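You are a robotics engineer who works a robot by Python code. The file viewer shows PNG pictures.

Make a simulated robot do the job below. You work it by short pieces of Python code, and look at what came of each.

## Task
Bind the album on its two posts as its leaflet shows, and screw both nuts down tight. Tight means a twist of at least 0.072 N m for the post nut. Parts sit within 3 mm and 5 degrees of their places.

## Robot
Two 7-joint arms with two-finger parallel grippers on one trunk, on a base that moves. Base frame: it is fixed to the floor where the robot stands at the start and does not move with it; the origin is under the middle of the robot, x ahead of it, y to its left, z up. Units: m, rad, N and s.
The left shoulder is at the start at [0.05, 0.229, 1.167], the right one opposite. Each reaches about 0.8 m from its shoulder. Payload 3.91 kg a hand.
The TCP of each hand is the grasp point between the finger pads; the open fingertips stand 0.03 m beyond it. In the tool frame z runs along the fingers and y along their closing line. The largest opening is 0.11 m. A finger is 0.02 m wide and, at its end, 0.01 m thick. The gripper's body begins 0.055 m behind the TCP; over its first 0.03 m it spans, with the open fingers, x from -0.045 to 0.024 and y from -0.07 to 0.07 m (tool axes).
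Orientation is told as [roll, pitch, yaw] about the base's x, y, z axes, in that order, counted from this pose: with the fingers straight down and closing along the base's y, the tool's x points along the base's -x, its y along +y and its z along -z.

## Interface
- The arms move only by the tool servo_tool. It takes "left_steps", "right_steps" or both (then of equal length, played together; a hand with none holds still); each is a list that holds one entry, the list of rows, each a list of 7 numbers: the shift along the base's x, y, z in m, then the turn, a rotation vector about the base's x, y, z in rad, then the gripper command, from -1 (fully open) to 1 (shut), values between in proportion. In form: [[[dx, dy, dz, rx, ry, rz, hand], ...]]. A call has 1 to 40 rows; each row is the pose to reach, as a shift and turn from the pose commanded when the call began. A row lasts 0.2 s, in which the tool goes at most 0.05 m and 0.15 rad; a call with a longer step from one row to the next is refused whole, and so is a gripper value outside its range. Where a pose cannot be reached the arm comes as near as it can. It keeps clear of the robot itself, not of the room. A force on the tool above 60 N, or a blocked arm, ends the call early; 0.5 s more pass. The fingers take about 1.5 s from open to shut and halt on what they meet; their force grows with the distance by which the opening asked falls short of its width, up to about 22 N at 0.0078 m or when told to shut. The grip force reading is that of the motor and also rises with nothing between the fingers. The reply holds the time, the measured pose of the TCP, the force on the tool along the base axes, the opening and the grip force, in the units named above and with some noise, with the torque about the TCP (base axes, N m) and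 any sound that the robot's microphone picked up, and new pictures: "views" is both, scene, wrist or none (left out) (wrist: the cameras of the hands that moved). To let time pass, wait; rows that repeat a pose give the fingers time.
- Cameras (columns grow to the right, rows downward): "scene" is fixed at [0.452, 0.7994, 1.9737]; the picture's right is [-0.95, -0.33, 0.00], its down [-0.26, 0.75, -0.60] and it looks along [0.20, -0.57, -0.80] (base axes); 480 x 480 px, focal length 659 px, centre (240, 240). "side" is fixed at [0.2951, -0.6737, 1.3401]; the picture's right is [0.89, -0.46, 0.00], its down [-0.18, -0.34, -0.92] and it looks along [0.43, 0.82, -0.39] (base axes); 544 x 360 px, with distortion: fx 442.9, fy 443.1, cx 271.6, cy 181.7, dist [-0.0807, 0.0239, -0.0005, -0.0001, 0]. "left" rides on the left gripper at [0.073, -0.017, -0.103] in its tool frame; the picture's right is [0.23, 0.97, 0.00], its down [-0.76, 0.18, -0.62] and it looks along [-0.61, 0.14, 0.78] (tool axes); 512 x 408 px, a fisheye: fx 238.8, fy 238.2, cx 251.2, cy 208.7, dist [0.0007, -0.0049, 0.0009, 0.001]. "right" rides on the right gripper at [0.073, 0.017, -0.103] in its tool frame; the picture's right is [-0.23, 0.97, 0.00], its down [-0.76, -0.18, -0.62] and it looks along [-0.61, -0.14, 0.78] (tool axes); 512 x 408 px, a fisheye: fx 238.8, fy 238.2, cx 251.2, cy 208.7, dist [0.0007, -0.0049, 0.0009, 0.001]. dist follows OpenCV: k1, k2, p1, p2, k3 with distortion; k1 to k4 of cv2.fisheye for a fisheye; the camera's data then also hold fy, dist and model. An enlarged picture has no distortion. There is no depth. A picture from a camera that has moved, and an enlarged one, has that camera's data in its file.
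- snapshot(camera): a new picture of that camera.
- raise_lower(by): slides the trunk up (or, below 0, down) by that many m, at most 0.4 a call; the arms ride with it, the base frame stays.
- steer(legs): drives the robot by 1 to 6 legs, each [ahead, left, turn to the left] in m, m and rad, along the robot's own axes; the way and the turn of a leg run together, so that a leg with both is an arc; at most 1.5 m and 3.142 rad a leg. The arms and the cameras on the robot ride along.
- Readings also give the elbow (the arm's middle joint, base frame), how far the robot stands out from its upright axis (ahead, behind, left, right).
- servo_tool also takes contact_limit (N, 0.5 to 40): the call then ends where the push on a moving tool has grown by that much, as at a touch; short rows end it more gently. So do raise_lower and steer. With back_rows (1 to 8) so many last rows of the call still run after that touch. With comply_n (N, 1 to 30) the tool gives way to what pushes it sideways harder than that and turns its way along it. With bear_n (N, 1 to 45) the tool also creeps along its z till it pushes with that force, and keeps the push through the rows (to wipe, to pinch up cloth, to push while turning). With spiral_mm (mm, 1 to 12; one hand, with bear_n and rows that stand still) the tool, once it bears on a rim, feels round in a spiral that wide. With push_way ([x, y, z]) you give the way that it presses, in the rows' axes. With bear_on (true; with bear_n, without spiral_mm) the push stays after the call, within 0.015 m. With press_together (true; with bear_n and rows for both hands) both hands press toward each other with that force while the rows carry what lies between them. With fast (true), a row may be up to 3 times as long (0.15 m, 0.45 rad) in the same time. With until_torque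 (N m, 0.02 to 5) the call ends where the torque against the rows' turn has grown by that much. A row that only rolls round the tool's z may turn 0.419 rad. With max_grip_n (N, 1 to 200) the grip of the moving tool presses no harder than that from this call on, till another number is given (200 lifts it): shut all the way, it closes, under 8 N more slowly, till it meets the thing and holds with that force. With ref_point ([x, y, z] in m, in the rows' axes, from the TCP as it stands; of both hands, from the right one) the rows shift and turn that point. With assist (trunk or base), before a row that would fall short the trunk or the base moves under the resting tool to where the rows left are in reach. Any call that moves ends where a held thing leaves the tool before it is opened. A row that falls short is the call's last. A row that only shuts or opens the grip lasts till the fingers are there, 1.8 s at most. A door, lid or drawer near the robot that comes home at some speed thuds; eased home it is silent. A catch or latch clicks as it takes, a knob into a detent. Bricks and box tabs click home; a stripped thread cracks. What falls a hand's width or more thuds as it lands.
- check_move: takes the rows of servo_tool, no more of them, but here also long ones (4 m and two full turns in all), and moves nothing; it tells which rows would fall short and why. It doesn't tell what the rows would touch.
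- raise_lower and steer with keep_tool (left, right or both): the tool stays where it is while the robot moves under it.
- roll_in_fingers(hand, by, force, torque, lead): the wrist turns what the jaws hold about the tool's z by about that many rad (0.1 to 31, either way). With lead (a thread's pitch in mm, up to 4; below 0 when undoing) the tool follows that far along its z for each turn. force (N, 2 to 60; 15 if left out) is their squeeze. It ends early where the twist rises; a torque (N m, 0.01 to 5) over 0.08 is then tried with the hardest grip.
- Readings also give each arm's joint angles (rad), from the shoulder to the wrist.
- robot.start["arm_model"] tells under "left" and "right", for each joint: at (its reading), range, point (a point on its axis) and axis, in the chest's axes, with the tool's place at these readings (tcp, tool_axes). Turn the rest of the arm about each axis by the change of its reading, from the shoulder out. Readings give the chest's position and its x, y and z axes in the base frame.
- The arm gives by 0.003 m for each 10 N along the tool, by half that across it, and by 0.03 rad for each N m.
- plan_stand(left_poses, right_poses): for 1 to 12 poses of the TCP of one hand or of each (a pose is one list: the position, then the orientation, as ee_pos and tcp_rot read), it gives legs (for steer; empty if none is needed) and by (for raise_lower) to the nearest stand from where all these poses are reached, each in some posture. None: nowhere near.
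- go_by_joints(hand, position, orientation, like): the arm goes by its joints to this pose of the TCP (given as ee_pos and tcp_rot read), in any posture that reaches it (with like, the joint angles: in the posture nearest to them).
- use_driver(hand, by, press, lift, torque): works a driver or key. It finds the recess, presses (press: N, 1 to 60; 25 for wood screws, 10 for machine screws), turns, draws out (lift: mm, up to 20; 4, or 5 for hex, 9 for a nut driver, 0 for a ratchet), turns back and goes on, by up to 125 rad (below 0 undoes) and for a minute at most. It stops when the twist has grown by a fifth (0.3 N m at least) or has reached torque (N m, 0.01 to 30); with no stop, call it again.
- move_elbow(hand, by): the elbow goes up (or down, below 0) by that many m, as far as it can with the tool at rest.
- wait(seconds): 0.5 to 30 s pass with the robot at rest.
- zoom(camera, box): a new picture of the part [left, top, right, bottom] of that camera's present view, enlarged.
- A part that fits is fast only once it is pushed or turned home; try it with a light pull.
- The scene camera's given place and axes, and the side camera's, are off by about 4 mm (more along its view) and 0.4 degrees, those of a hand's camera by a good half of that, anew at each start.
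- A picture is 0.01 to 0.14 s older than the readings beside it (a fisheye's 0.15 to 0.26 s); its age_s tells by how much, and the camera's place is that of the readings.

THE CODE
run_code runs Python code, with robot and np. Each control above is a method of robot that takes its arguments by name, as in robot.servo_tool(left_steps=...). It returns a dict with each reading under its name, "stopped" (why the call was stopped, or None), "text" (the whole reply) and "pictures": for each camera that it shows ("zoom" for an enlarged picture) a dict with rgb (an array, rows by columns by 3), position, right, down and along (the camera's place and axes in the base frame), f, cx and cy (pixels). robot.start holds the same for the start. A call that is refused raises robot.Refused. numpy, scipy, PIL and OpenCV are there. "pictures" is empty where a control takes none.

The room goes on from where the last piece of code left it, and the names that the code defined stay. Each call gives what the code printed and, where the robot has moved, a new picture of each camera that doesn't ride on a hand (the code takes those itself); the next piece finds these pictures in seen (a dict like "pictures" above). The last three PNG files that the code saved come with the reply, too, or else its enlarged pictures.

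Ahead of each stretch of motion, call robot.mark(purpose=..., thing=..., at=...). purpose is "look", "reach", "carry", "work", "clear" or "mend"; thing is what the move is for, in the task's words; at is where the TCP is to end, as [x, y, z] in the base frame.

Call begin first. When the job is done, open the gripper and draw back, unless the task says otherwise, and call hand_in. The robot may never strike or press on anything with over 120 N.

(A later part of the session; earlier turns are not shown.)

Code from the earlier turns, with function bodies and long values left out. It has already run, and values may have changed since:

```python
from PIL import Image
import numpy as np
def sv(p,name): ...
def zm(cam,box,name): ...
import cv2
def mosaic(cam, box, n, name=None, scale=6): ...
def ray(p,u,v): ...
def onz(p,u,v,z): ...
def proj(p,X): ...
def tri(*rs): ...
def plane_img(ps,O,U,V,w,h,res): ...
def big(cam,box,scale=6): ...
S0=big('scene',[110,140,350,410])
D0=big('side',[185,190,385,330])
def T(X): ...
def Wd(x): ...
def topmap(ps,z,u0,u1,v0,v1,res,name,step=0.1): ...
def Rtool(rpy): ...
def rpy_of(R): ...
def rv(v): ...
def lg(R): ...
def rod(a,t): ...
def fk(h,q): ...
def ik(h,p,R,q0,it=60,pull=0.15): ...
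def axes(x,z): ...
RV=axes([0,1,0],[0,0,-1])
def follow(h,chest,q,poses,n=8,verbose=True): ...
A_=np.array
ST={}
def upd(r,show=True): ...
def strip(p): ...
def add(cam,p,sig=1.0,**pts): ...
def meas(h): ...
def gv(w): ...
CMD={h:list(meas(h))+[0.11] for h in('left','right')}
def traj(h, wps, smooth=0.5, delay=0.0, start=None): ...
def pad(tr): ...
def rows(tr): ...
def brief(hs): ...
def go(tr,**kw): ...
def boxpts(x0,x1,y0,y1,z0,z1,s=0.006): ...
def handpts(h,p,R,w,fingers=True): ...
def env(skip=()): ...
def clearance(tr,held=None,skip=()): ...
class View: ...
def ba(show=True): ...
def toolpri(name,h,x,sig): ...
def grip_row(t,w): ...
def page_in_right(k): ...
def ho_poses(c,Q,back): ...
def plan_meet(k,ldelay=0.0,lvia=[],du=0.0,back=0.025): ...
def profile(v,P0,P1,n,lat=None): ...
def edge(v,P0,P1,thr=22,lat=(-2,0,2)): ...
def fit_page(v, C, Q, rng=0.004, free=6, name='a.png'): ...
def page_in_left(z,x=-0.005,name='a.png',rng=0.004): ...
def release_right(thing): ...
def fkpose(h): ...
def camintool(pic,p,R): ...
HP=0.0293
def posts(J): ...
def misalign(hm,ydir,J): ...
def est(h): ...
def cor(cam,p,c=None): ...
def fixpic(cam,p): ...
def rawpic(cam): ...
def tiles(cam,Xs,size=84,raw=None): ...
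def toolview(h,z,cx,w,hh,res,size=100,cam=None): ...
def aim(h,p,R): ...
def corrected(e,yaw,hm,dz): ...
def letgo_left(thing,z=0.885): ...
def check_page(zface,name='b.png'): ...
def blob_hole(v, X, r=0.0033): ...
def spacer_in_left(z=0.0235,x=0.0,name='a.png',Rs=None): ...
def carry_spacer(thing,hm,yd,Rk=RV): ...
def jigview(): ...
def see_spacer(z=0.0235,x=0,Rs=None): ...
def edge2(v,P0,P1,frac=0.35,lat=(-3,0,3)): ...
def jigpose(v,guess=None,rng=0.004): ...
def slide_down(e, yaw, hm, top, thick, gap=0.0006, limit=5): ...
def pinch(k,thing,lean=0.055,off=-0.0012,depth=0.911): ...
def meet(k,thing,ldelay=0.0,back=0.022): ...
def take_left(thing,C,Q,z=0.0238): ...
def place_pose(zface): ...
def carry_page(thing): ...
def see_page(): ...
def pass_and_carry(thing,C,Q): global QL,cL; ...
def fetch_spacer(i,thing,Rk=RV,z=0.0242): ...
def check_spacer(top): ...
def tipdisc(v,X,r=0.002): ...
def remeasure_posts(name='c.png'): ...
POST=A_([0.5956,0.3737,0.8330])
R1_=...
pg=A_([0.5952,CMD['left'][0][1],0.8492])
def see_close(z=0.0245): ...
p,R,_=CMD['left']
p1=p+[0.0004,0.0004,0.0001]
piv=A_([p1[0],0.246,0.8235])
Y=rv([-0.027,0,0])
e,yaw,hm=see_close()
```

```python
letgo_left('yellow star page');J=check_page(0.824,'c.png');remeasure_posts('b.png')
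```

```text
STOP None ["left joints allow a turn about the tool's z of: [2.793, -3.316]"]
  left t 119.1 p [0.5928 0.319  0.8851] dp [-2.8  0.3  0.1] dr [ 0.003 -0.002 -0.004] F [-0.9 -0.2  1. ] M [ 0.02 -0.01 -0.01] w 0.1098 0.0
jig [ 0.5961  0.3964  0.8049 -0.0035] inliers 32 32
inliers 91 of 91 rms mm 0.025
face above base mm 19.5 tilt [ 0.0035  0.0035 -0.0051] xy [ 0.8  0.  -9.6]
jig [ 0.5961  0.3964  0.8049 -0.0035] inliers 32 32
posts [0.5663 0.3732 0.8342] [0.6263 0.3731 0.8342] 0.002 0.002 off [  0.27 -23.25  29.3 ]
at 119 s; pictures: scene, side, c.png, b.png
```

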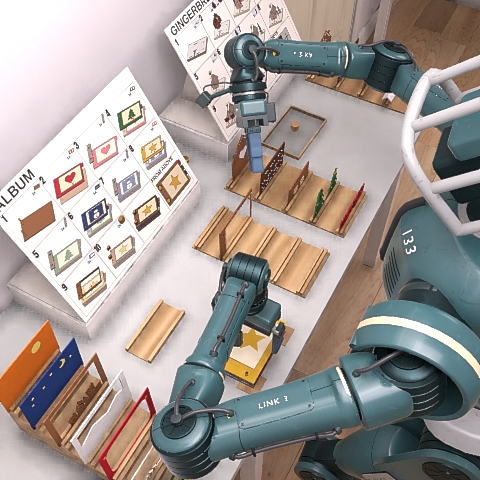

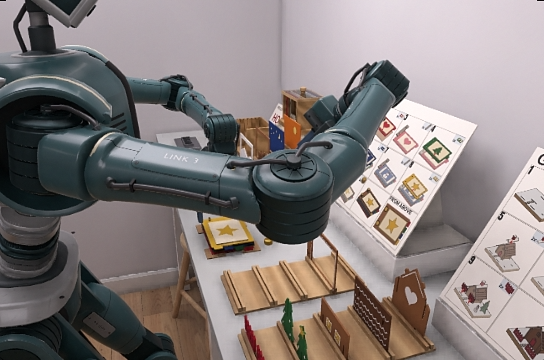

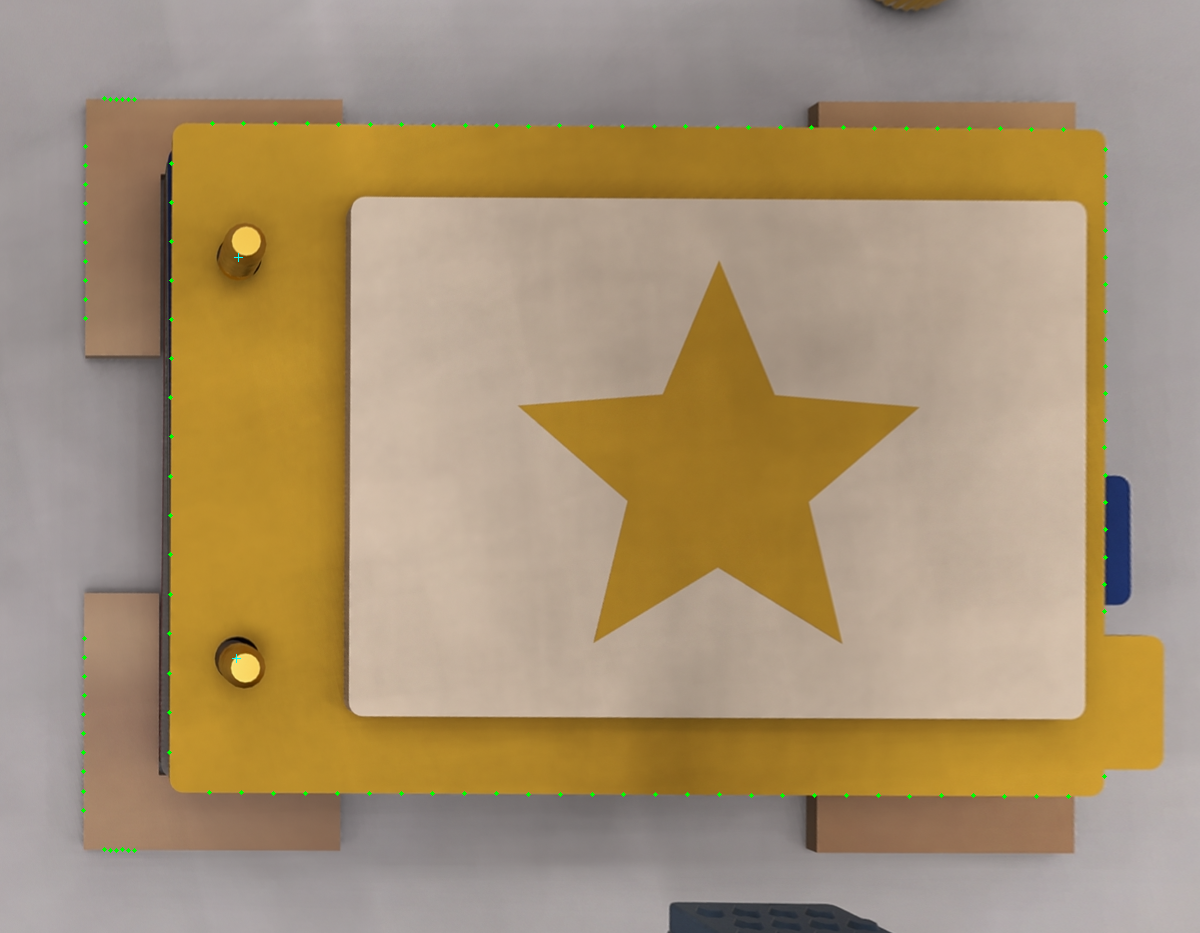

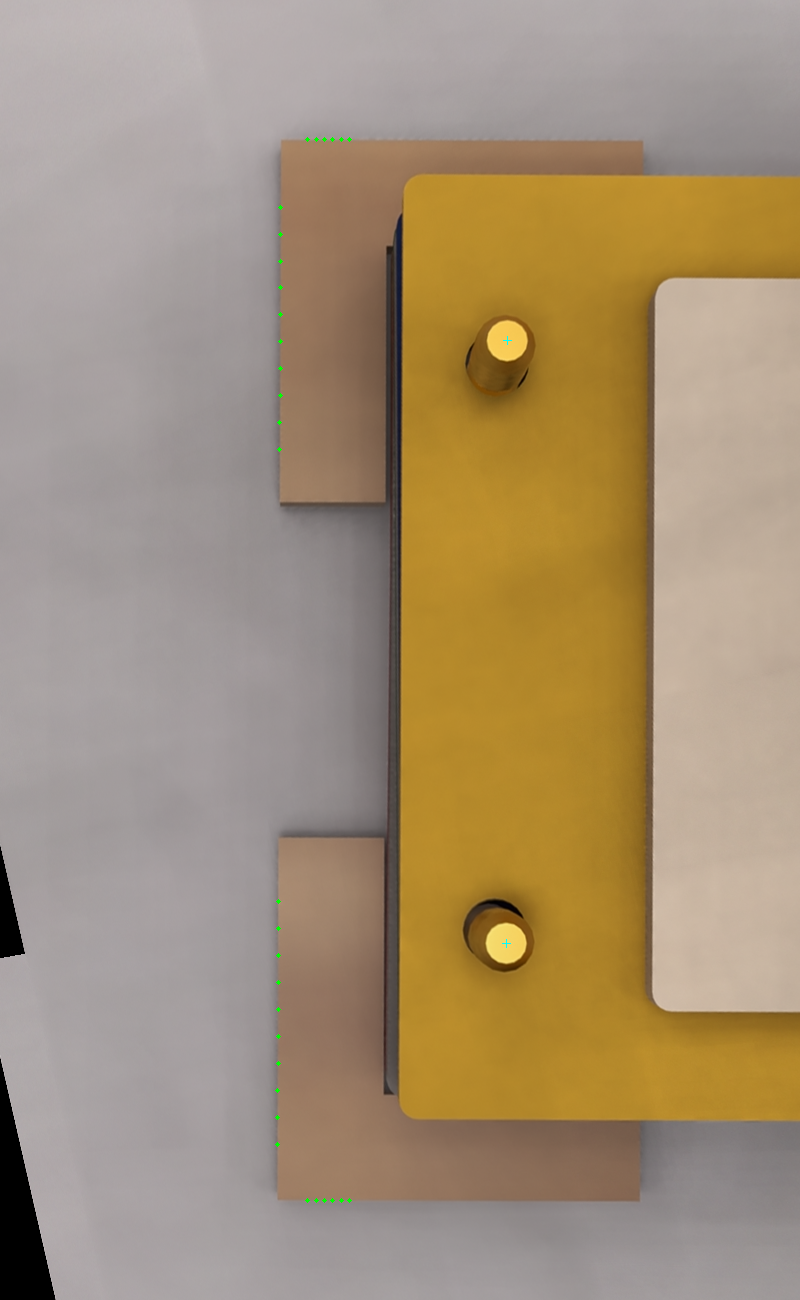

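```python
r=pinch('cover','frame cover',lean=0.008,off=0.0,depth=0.915)
zn4=zm('right',[385,140,475,230],'c.png');zn4_pose=(CMD['right'][0].copy(),meas('right')[1]);RAW4=rawpic('right');sv(RAW4,'b.png')
cR=A_([0.035,0.0,0.0595])
if r and not r['stopped'] and 0.001<ST['right_grip_width']<0.005:
    r=meet('cover','frame cover',ldelay=0.8)
    if r: C,Q=page_in_left(0.0515,rng=0.003)
```

```text
hands [99 99 99 99 99 99 99 99 99 99 99 99 99 99 99 99]
  L-env [99 99 99 99 99 99 99 99 99 99 99 99 99 99 99 99]
  R-env [99 99 99 99 99 99 99 99 99 94 84 76 75 71 70 70]
  every row is in reach
STOP None ["right joints allow a turn about the tool's z of: [3.665, -2.443]"]
  right t 123.2 p [0.7429 0.0544 0.9132] dp [ 0.6 -0.6 -1.8] dr [-0.002  0.009 -0.006] F [ 0.3 -0.2  0.6] M [0.01 0.04 0.  ] w 0.002 21.7
16 18
  hands [99 99 99 99 99 99 99 94 70 58 54 55 59 55 43 26 18 16]
  L-env [99 99 99 99 99 99 99 99 99 99 99 99 99 99 99 99 99 99]
  R-env [42 42 42 42 42 50 61 72 85 99 99 99 99 99 99 99 99 99]
  every row is in reach
STOP None ["left joints allow a turn about the tool's z of: [3.84, -4.712]", "right joints allow a turn about the tool's z of: [3.316, -3.316]"]
  right t 127.3 p [0.6881 0.1071 1.043 ] dp [ 1.1  0.1 -1.2] dr [ 0.     0.011 -0.013] F [ 0.7 -0.1  1.1] M [ 0.   -0.02 -0.02] w 0.002 22.6
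  left t 127.3 p [0.6693 0.193  1.0355] dp [-0.8 -0.5  0.7] dr [ 0.002 -0.001 -0.001] F [ 0.1  0.  -0.2] M [-0.    0.02  0.  ] w 0.1098 0.1
inliers 76 of 90 rms mm 0.053
in tool [-3.81  2.12 51.89] rot [ 0.0064 -0.005  -0.001 ]
at 127 s; pictures: scene, side, c.png, b.png, a.png
```

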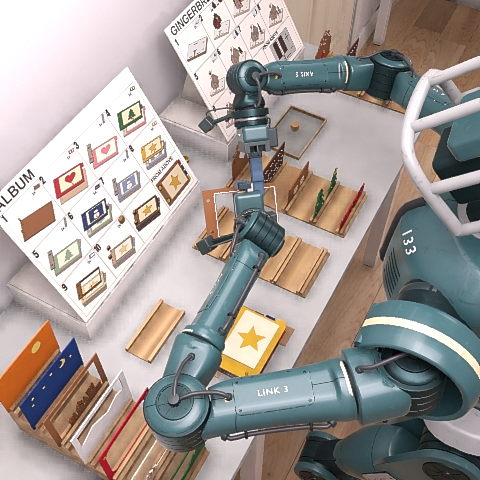

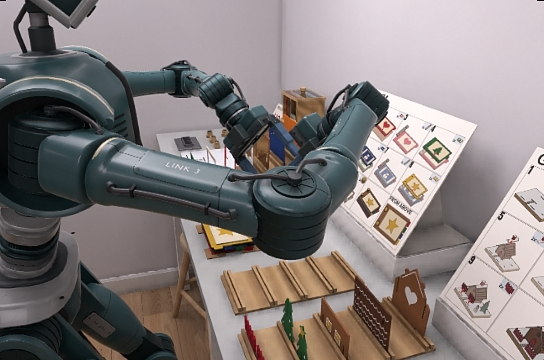

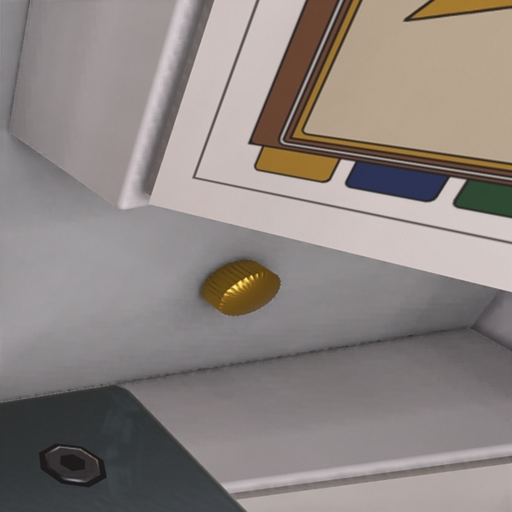

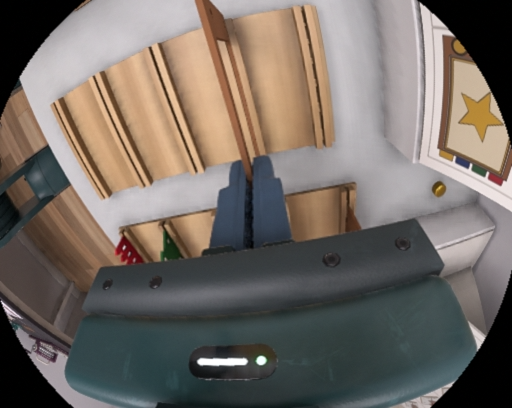

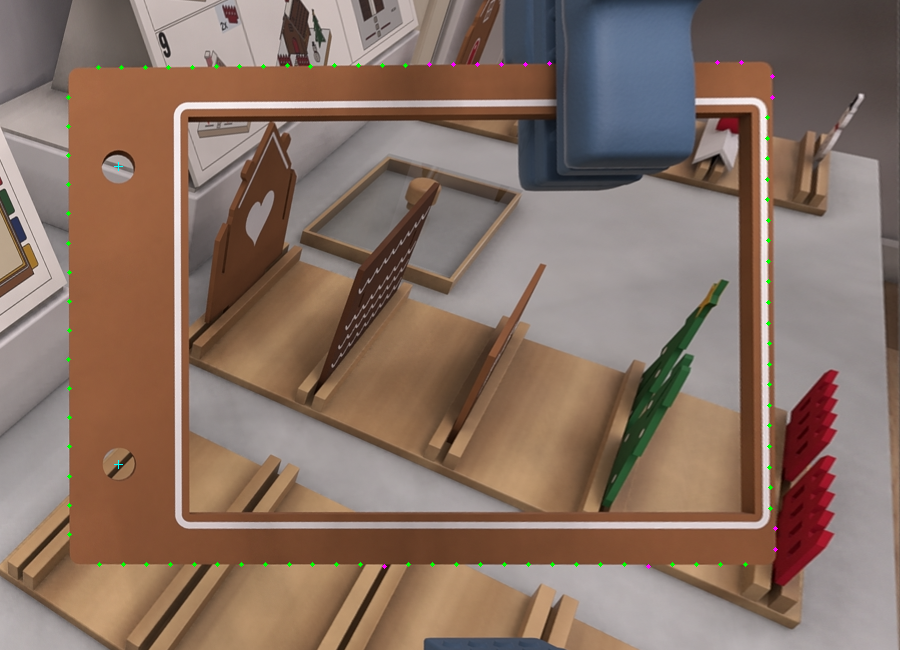

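```python
import inspect
_edge=edge
FAR=dict(skip=True)
def page_in_left(z,x=-0.005,name='a.png',rng=0.004):
    global edge
    v=toolview('left',z,-0.01,0.18,0.13,0.0002);p,R=v.tool
    edge=lambda v_,P0,P1,**k: None if (FAR['skip'] and abs((A_(P1)-P0)@R[:,0])>abs((A_(P1)-P0)@R[:,1]) and (A_(P0)-p)@R[:,0]<0) else _edge(v_,P0,P1,**k)
    try: C,Q=fit_page(v,p+R@A_([x,0,z]),R,name=name,rng=rng)
    finally: edge=_edge
    print('in tool',(R.T@(C-p)*1000).round(2),'rot',lg(R.T@Q).round(4));return C,Q
C,Q=page_in_left(0.0515,x=-0.004,rng=0.004)
p,R=est('left')
if np.abs(R.T@(C-p)-[-0.004,0.002,0.0515]).max()<0.002 and np.abs(lg(R.T@Q)).max()<0.03 and take_left('frame cover',C,Q,z=0.0248):
    release_right('frame cover');C,Q=page_in_left(0.0245,rng=0.003);p,R=est('left');cL=R.T@(C-p);QL=R.T@Q
    Qd=rv([-0.045,0,0])@RV;Rh=Qd@QL.T;ph=A_([0.5953,0.3735,POST[2]+0.008])-Qd[:,0]*0.06-Rh@cL
    tr={'left':traj('left',[(ph+[0,0,0.05],Rh,0,0.2),(ph+[0,0,0.005],Rh,0,0.08),(ph,Rh,0,0.02)])}
    if clearance(tr,('left',boxpts(-.07,.07,-.05,.05,0,.003)@QL.T+cL)).min()>0.012:
        robot.mark(purpose='carry',thing='frame cover',at=Wd(ph-[0,0,0.014]).tolist());go(tr)
        e,yaw,hm=see_page()
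```

```text
inliers 64 of 66 rms mm 0.02
in tool [-3.83  2.13 51.58] rot [ 0.004  -0.0151 -0.0023]
STOP None ["left joints allow a turn about the tool's z of: [3.84, -4.712]"]
  left t 129.2 p [0.6845 0.1761 1.0178] dp [-0.  -1.5 -0.7] dr [ 0.003 -0.005  0.002] F [-0.5 -0.2  0.7] M [-0.    0.03 -0.01] w 0.0993 13.9
inliers 57 of 65 rms mm 0.045
in tool [-5.34 -0.   24.52] rot [ 0.0006 -0.0052 -0.0007]
STOP None ["right joints allow a turn about the tool's z of: [3.316, -3.316]"]
  right t 131.1 p [0.7088 0.0798 1.0806] dp [ 1.2 -0.9 -0.8] dr [ 0.     0.011 -0.011] F [ 0.6 -0.7 -0.3] M [-0.01 -0.02 -0.01] w 0.0302 0.0
inliers 67 of 71 rms mm 0.044
in tool [-5.34 -0.26 24.79] rot [-0.0141 -0.0036 -0.0009]
  hands [33 43 58 65 76 91 99 99 99 99 99 99 99 99 99 99]
  L-env [99 99 99 99 99 99 99 99 99 99 99 99 98 95 94 93]
  R-env [99 99 99 99 99 99 99 99 99 99 99 99 99 99 99 99]
  every row is in reach
STOP None ["left joints allow a turn about the tool's z of: [2.793, -3.491]"]
  left t 134.5 p [0.5943 0.3199 0.8687] dp [-1.7 -0.1  0.5] dr [ 0.004  0.001 -0.004] F [-1.  -0.5 -0.5] M [-0.02 -0.   -0.03] w 0.0992 14.4
jig [ 0.5951  0.3971  0.8027 -0.0013] inliers 32 32
inliers 61 of 71 rms mm 0.046
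in tool [-5.57  0.3  24.24] rot [ 0.0187 -0.0043 -0.0005]
posts minus holes mm [-0.72  0.41 -9.77] yaw 0.0039
tilt [-0.0412  0.0338 -0.0045]
at 135 s; pictures: scene, side, a.png, b.png
```

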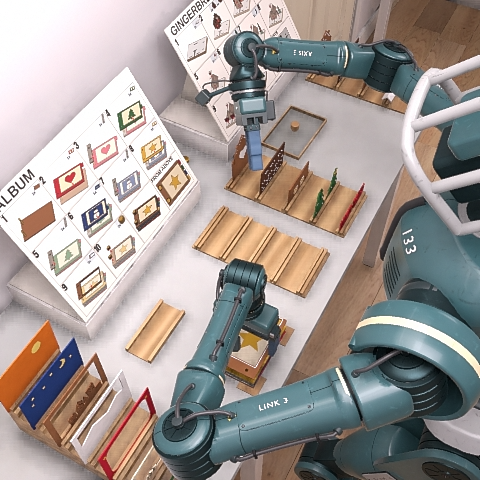

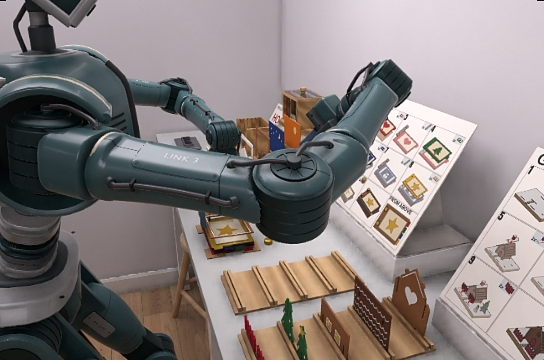

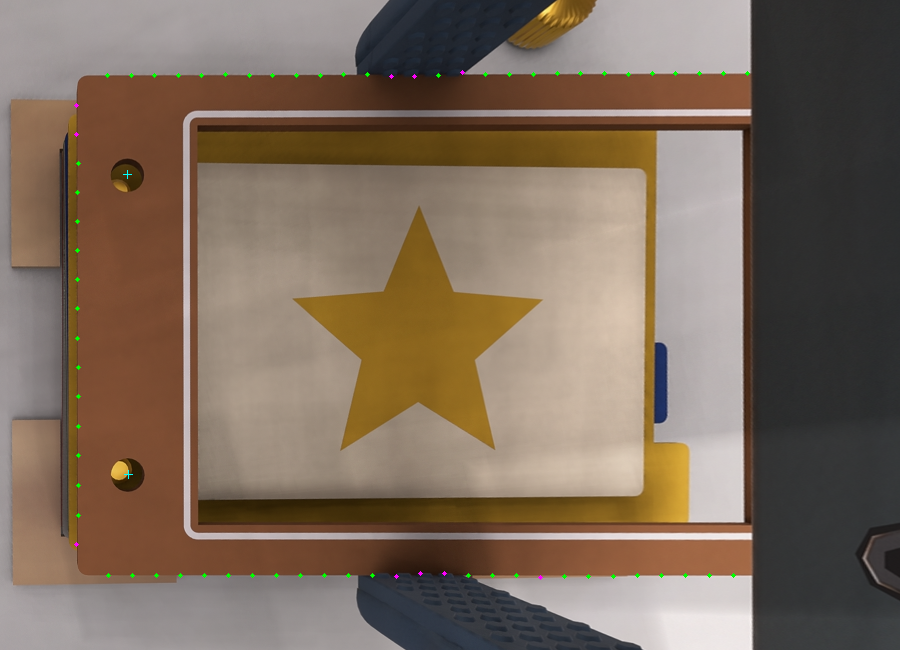

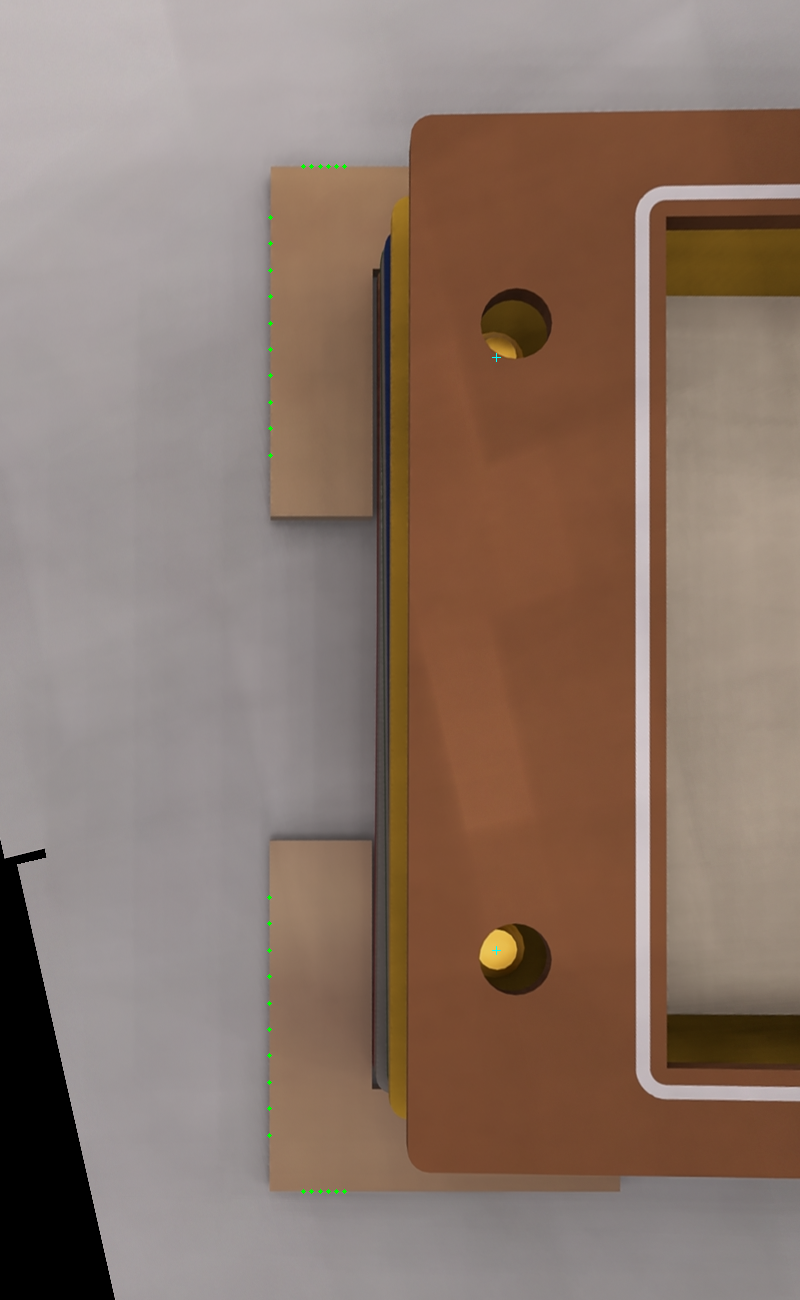

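```python
hm,yd=spacer_in_left(0.0248,0.0547);p,R=est('left');hT=R.T@(hm-p);yT=R.T@yd
J=jigpose(jigview());e,yaw=misalign(hm,yd,J)
Y=rv([0,np.arcsin(yd[2]),0]);print(yd)
if np.abs(e[:2]).max()<0.002:
    p1,R1_=corrected(e*0.85,yaw*0.5,hm,-0.004);p1=p1+(Y-np.eye(3))@(p-hm);R1_=Y@R1_;p2=p1+[0,0,0.004+e[2]-0.0025]
    r=go({'left':traj('left',[(p1,R1_,0,0.01),(p2,R1_,0,0.015)],smooth=0.2)},contact_limit=5)
def see_cover():
    vj=View('left',[POST[0],POST[1],0.8335],0.03,0.08,0.00005,size=60)
    p,R=est('left');hm=p+R@hT;yd=R@yT
    J=jigpose(jigview());m,a,b=posts(J);(a,_),(b,_)=tipdisc(vj,a),tipdisc(vj,b)
    e=(a+b)/2-hm;yaw=np.arctan2(*(b-a)[1::-1])-np.arctan2(yd[1],yd[0]);print('posts-holes',(e*1000).round(2),'yaw',round(yaw,4))
    for X in(a,b):
        X=A_([X[0],X[1],hm[2]]);c=vj.px(X);rr=np.linalg.norm(vj.px(X+[0.00333,0,0])-c)
        for t in np.linspace(0,6.283,24): cv2.circle(vj.im,(int(c[0]+rr*np.cos(t)),int(c[1]+rr*np.sin(t))),1,(0,255,255),-1)
    vj.save('b.png',[a,b]);return e,yaw,hm
e,yaw,hm=see_cover()
```

```text
spacer in tool [54.47 -0.02 24.89] dir [0.0012 1.     0.    ] radii [np.float64(3.34), np.float64(3.33)]
jig [ 0.5951  0.3971  0.8027 -0.0014] inliers 32 32
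posts minus holes mm [-0.41  0.38 -9.39] yaw 0.0024
[ 0.99987985 -0.00378376 -0.0150324 ]
STOP None ["left joints allow a turn about the tool's z of: [2.967, -3.316]"]
  left t 136.1 p [0.5937 0.3201 0.8562] dp [-1.5 -0.2 -0.2] dr [ 0.     0.004 -0.005] F [-1.  -0.9 -0.1] M [-0.02 -0.01 -0.01] w 0.0992 14.4
jig [ 0.5951  0.3967  0.8031 -0.0021] inliers 32 32
posts-holes [-0.02 -0.23  3.14] yaw 0.0047
at 136 s; pictures: scene, side, a.png, b.png
```

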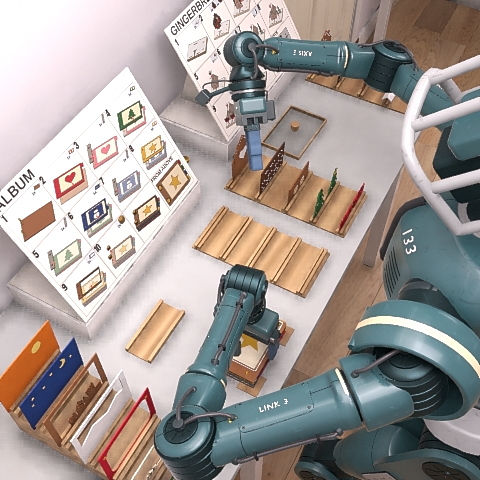

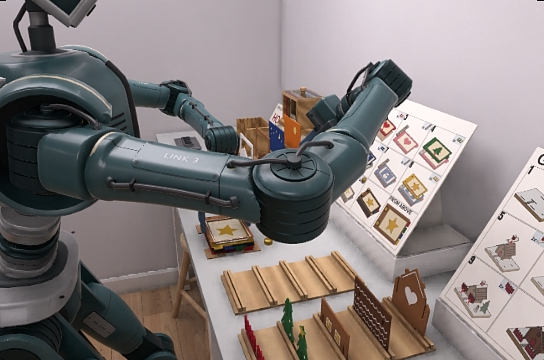

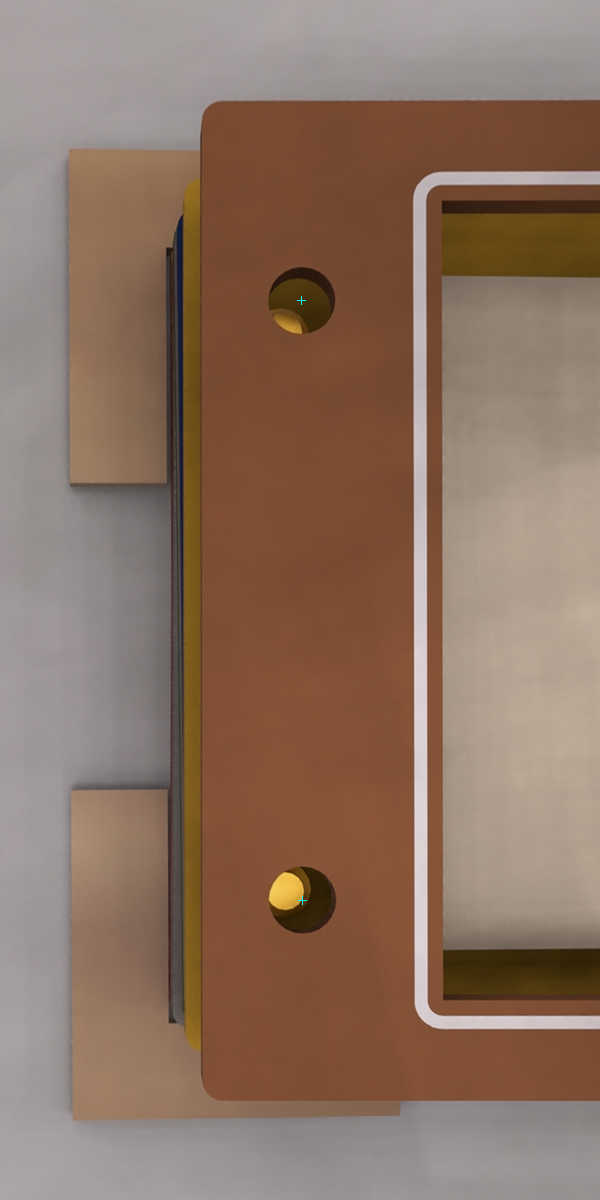

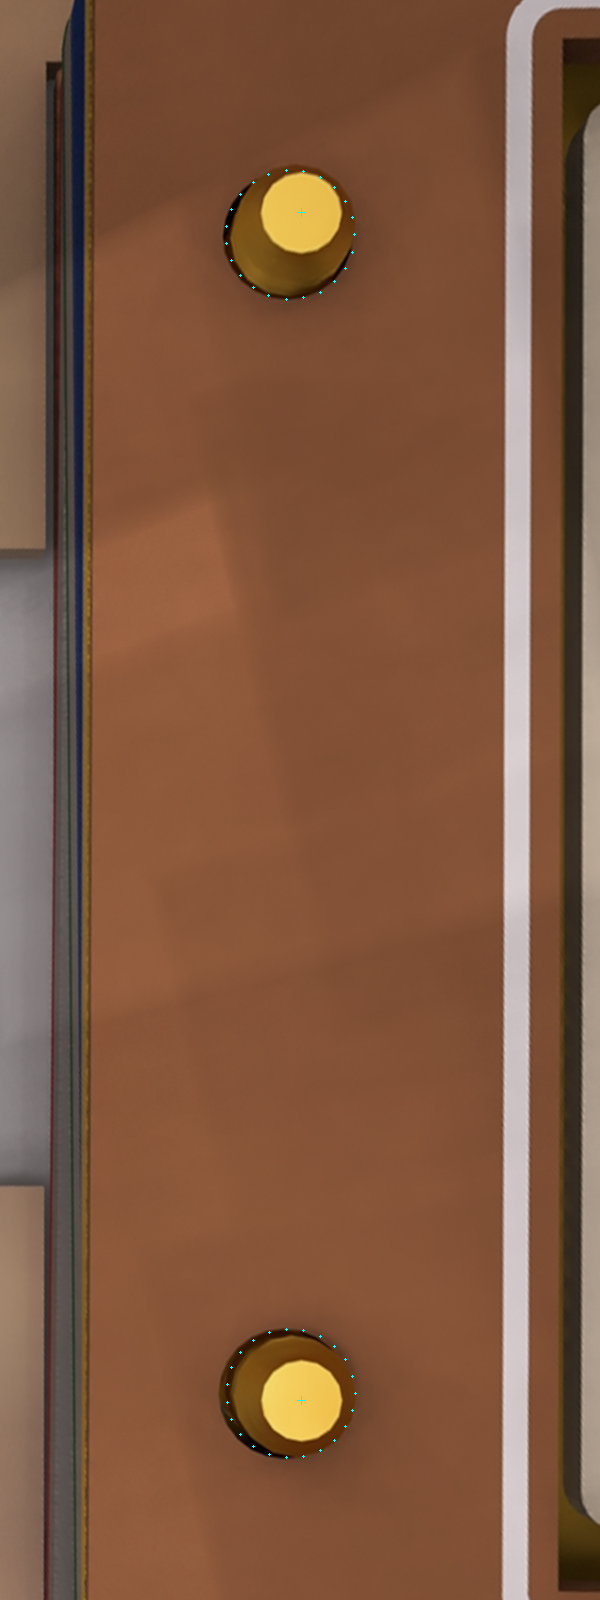

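```python
p1,R1_=corrected(e*0.9,yaw*0.6,hm,-0.0006);p2=p1+[0,0,-0.0027]
r=go({'left':traj('left',[(p1,R1_,0,0.003),(p2,R1_,0,0.008)],smooth=0.1)},contact_limit=5)
e,yaw,hm=see_cover()
if e[2]>0.0053:
    letgo_left('frame cover')
    v=View('left',[POST[0],POST[1]-0.055,0.827],0.18,0.14,0.00015);J=jigpose(v);m=posts(J)[0]
    edge=lambda v_,P0,P1,**k: None if (abs(P1[1]-P0[1])>abs(P1[0]-P0[0]) and P0[1]<0.3) else _edge(v_,P0,P1,**k)
    C,Q=fit_page(v,A_([m[0],m[1]-0.06,0.8275]),RV,rng=0.003,name='c.png');edge=_edge
    print('face above base mm',round((C[2]-J[2])*1000,1),'tilt',lg(Q@RV.T).round(4),'xy',((C+Q[:,0]*.06-m)*1000).round(1))
    PA,PB=remeasure_posts('b.png')
    vn=View('left',[0.683,0.258,0.81],0.06,0.06,0.0001,size=60).save('a.png')
```

```text
STOP None ["left joints allow a turn about the tool's z of: [2.967, -3.316]"]
  left t 137.1 p [0.5954 0.32   0.8546] dp [ 0.  -0.1  1.5] dr [ 0.     0.002 -0.005] F [-0.4 -0.1 -0.2] M [ 0.03 -0.04 -0.02] w 0.0992 14.5
jig [0.5951 0.3966 0.8019 0.001 ] inliers 30 32
posts-holes [-0.06 -0.14  5.29] yaw 0.0037
at 137 s; pictures: scene, side, b.png
```

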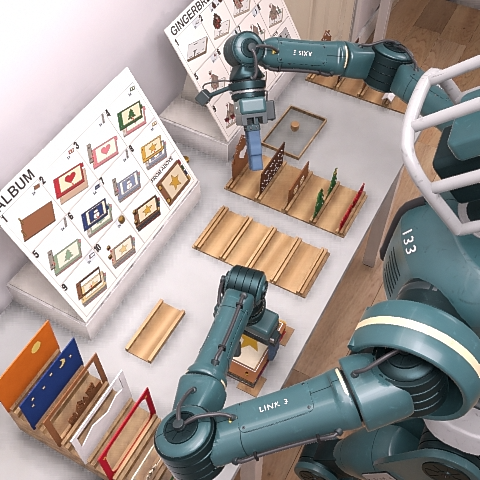

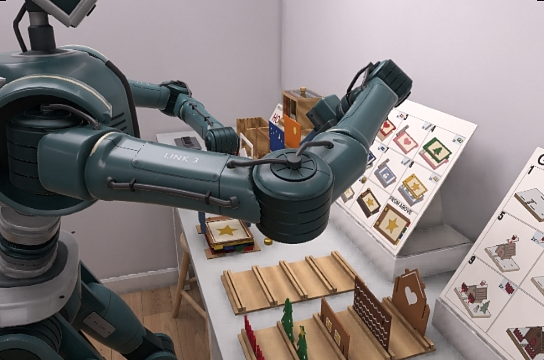

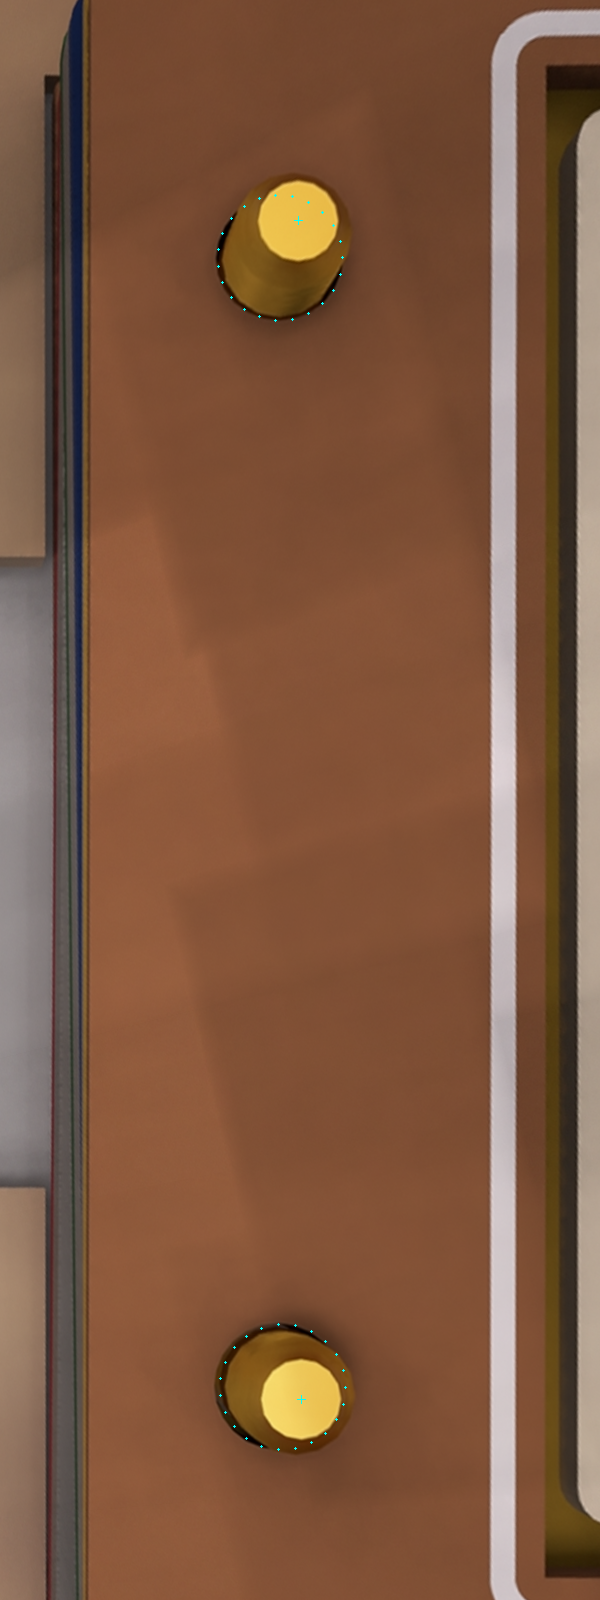

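```python
letgo_left('frame cover')
def check_cover(name='c.png'):
    global edge
    v=View('left',[POST[0],POST[1]-0.055,0.827],0.18,0.14,0.00015);J=jigpose(v);m=posts(J)[0]
    edge=lambda v_,P0,P1,**k: None if (abs(P1[1]-P0[1])>abs(P1[0]-P0[0]) and P0[1]<0.3) else _edge(v_,P0,P1,**k)
    try: C,Q=fit_page(v,A_([m[0],m[1]-0.06,0.8275]),RV,rng=0.003,name=name)
    finally: edge=_edge
    print('face above base mm',round((C[2]-J[2])*1000,1),'tilt',lg(Q@RV.T).round(4),'xy',((C+Q[:,0]*.06-m)*1000).round(1))
check_cover()
PA,PB=remeasure_posts('b.png')
vn=View('left',[0.683,0.258,0.81],0.06,0.06,0.0001,size=60).save('a.png')
def crop(p,X,half,scale):
    x,y=proj(p,Wd(X))[0];x=int(x);y=int(y)
    q=dict(p);q['rgb']=cv2.resize(p['rgb'][y-half:y+half,x-half:x+half],None,fx=scale,fy=scale,interpolation=cv2.INTER_CUBIC)
    q['f']=p['f']*scale;q['cx']=(p['cx']-x+half)*scale;q['cy']=(p['cy']-y+half)*scale;return q
def drawnut(p,c,z0,z1,r=0.01):
    im=p['rgb'].copy()
    for z in(z0,z1):
        for x,y in proj(p,A_([Wd([c[0]+r*np.cos(t),c[1]+r*np.sin(t),z]) for t in np.linspace(0,6.283,36)])): cv2.circle(im,(int(x),int(y)),1,(0,255,255),-1)
    return im
N1=T(tri(ray(cor('scene',S0),675,1003.5),ray(cor('side',D0),501,302))[0]);print(N1)
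ims=[drawnut(crop(cor(c,p),N1,50,6),N1,0.802,0.815) for c,p in(('scene',S0),('side',D0))]
im=vn.im.copy()
for z in(.803,.816):
    for t in np.linspace(0,6.283,36):
        x,y=vn.px([N1[0]+.01*np.cos(t),N1[1]+.01*np.sin(t),z]);cv2.circle(im,(int(x),int(y)),1,(0,255,255),-1)
Image.fromarray(np.hstack(ims+[im])).save('a.png')
```

```text
STOP None ["left joints allow a turn about the tool's z of: [2.793, -3.316]"]
  left t 138.7 p [0.5946 0.3199 0.8842] dp [-0.8 -0.1 -0.8] dr [ 0.     0.002 -0.007] F [ 0.9 -1.  -0.4] M [-0.02  0.02  0.  ] w 0.1099 0.1
jig [ 0.5957  0.3967  0.8053 -0.0008] inliers 32 32
inliers 71 of 71 rms mm 0.05
face above base mm 23.7 tilt [ 0.0039  0.0746 -0.0018] xy [ 1.1  0.2 -5.3]
jig [ 0.5956  0.3967  0.8052 -0.0009] inliers 32 32
posts [0.566  0.3734 0.8345] [0.6259 0.3735 0.8345] 0.002 0.002 off [  0.33 -23.27  29.3 ]
[0.68278397 0.25813082 0.8068744 ]
at 139 s; pictures: scene, side, c.png, b.png, a.png
```

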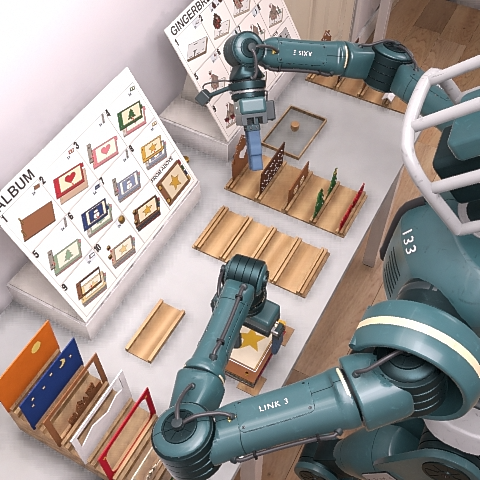

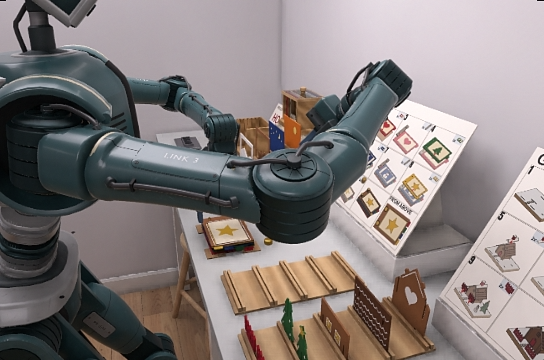

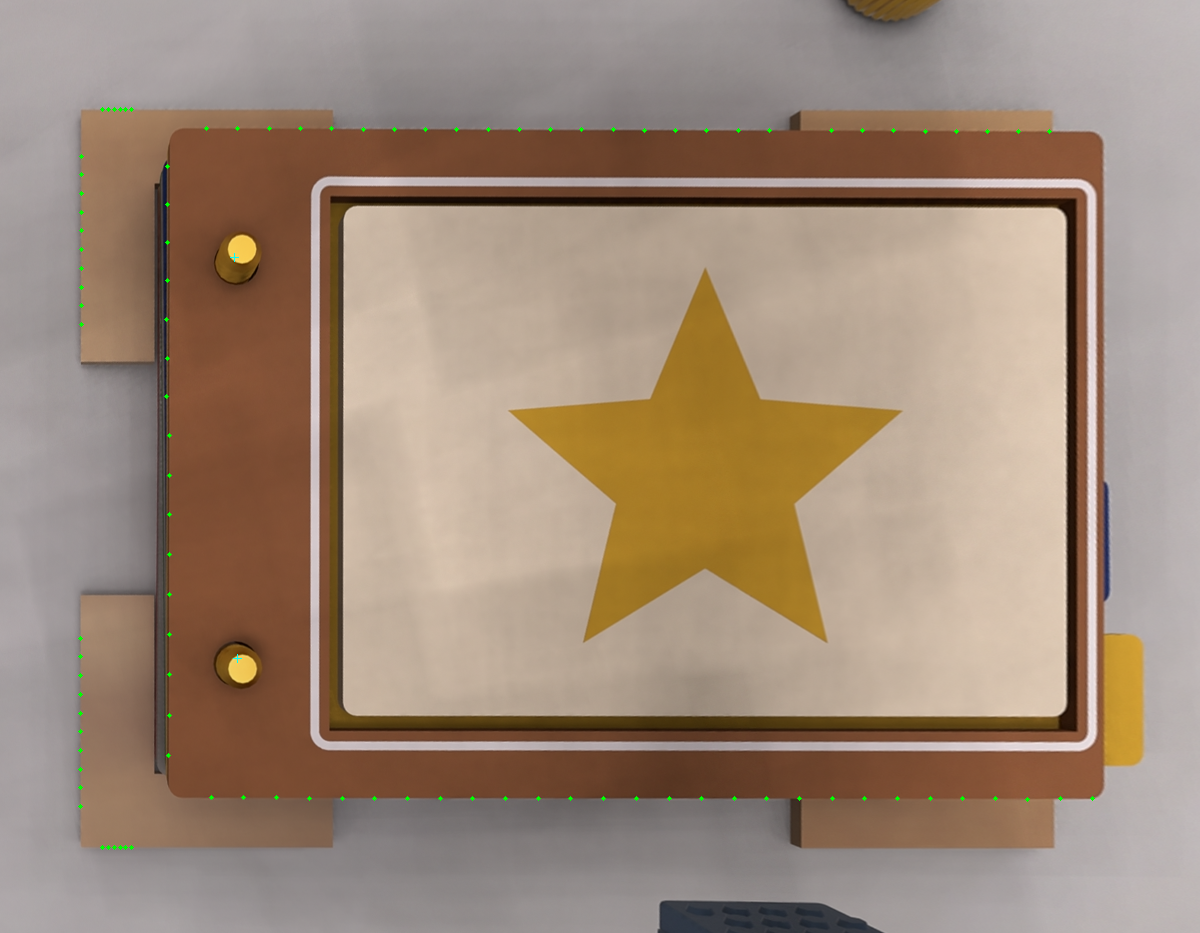

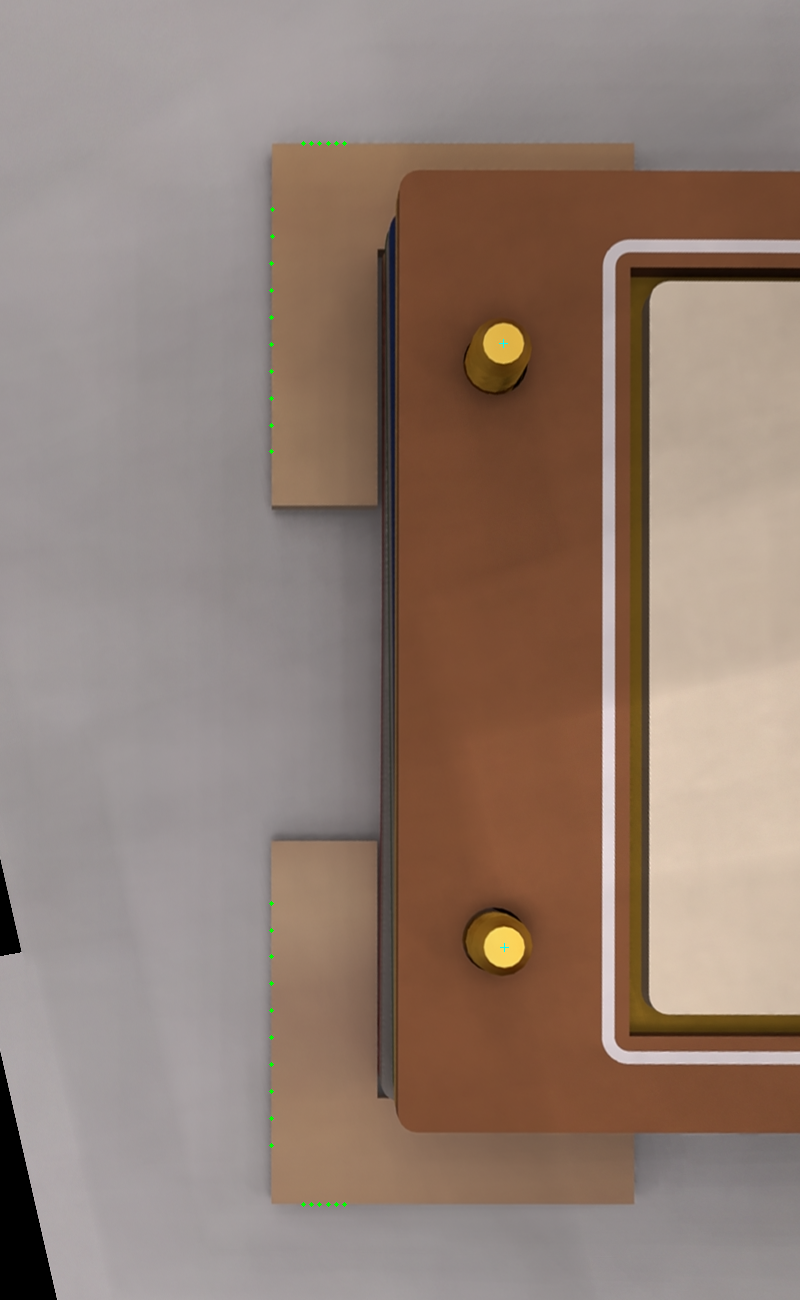

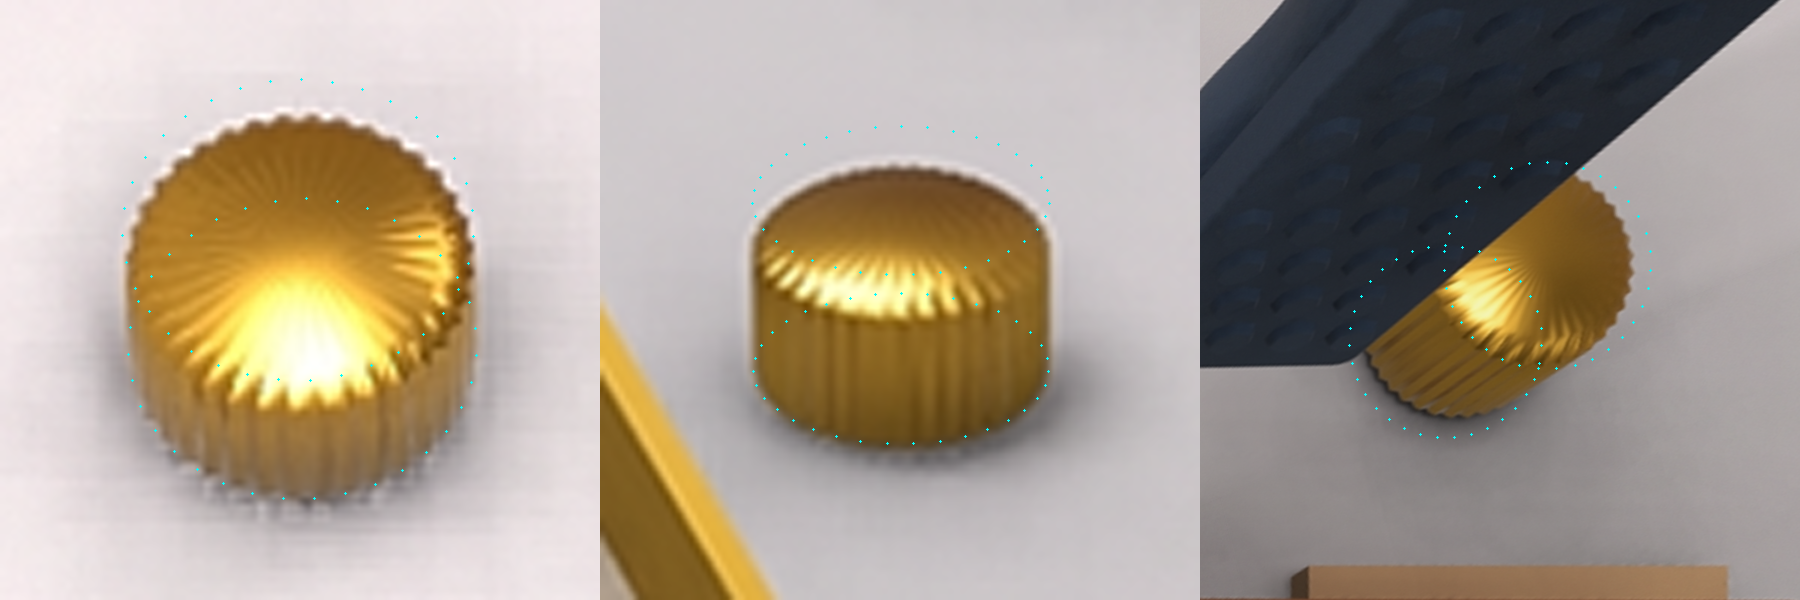

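```python
pg=A_([0.6845,0.2577,0.8356])
tr={'left':grip_row(traj('left',[(pg+[0,0,0.04],RV,0.036,0.15),(pg+[0,0,0.004],RV,0.033,0.06),(pg,RV,0.033,0.02)]),0)}
if clearance(tr).min()>0.012:
    robot.mark(purpose='reach',thing='first post nut',at=Wd(pg).tolist());r=go(tr)
def nutview(h,ztop=0.023,name='a.png',c=(0,0)):
    v=toolview(h,ztop,0.0,0.05,0.05,0.00006,size=60);p,R=v.tool
    for z in(ztop,ztop+0.01):
        for t in np.linspace(0,6.283,36):
            x,y=v.px(p+R@A_([c[0]+.01*np.cos(t),c[1]+.01*np.sin(t),z]));cv2.circle(v.im,(int(x),int(y)),1,(0,255,255),-1)
    return v.save(name)
vn=nutview('left')
```

```text
hands [99 99 99 99 99 99 93 91 91 91 91 91 91]
  L-env [99 99 99 99 99 99 99 99 99 99 99 99 99]
  R-env [99 99 99 99 99 99 99 99 99 99 99 99 99]
  every row is in reach
STOP None ["left joints allow a turn about the tool's z of: [2.618, -3.665]"]
  left t 142.0 p [0.6836 0.2576 0.8358] dp [-0.9 -0.1  0.2] dr [ 0.004  0.002 -0.002] F [ 0.5 -0.   0.4] M [ 0.01  0.   -0.01] w 0.0186 14.4
at 142 s; pictures: scene, side, a.png
```

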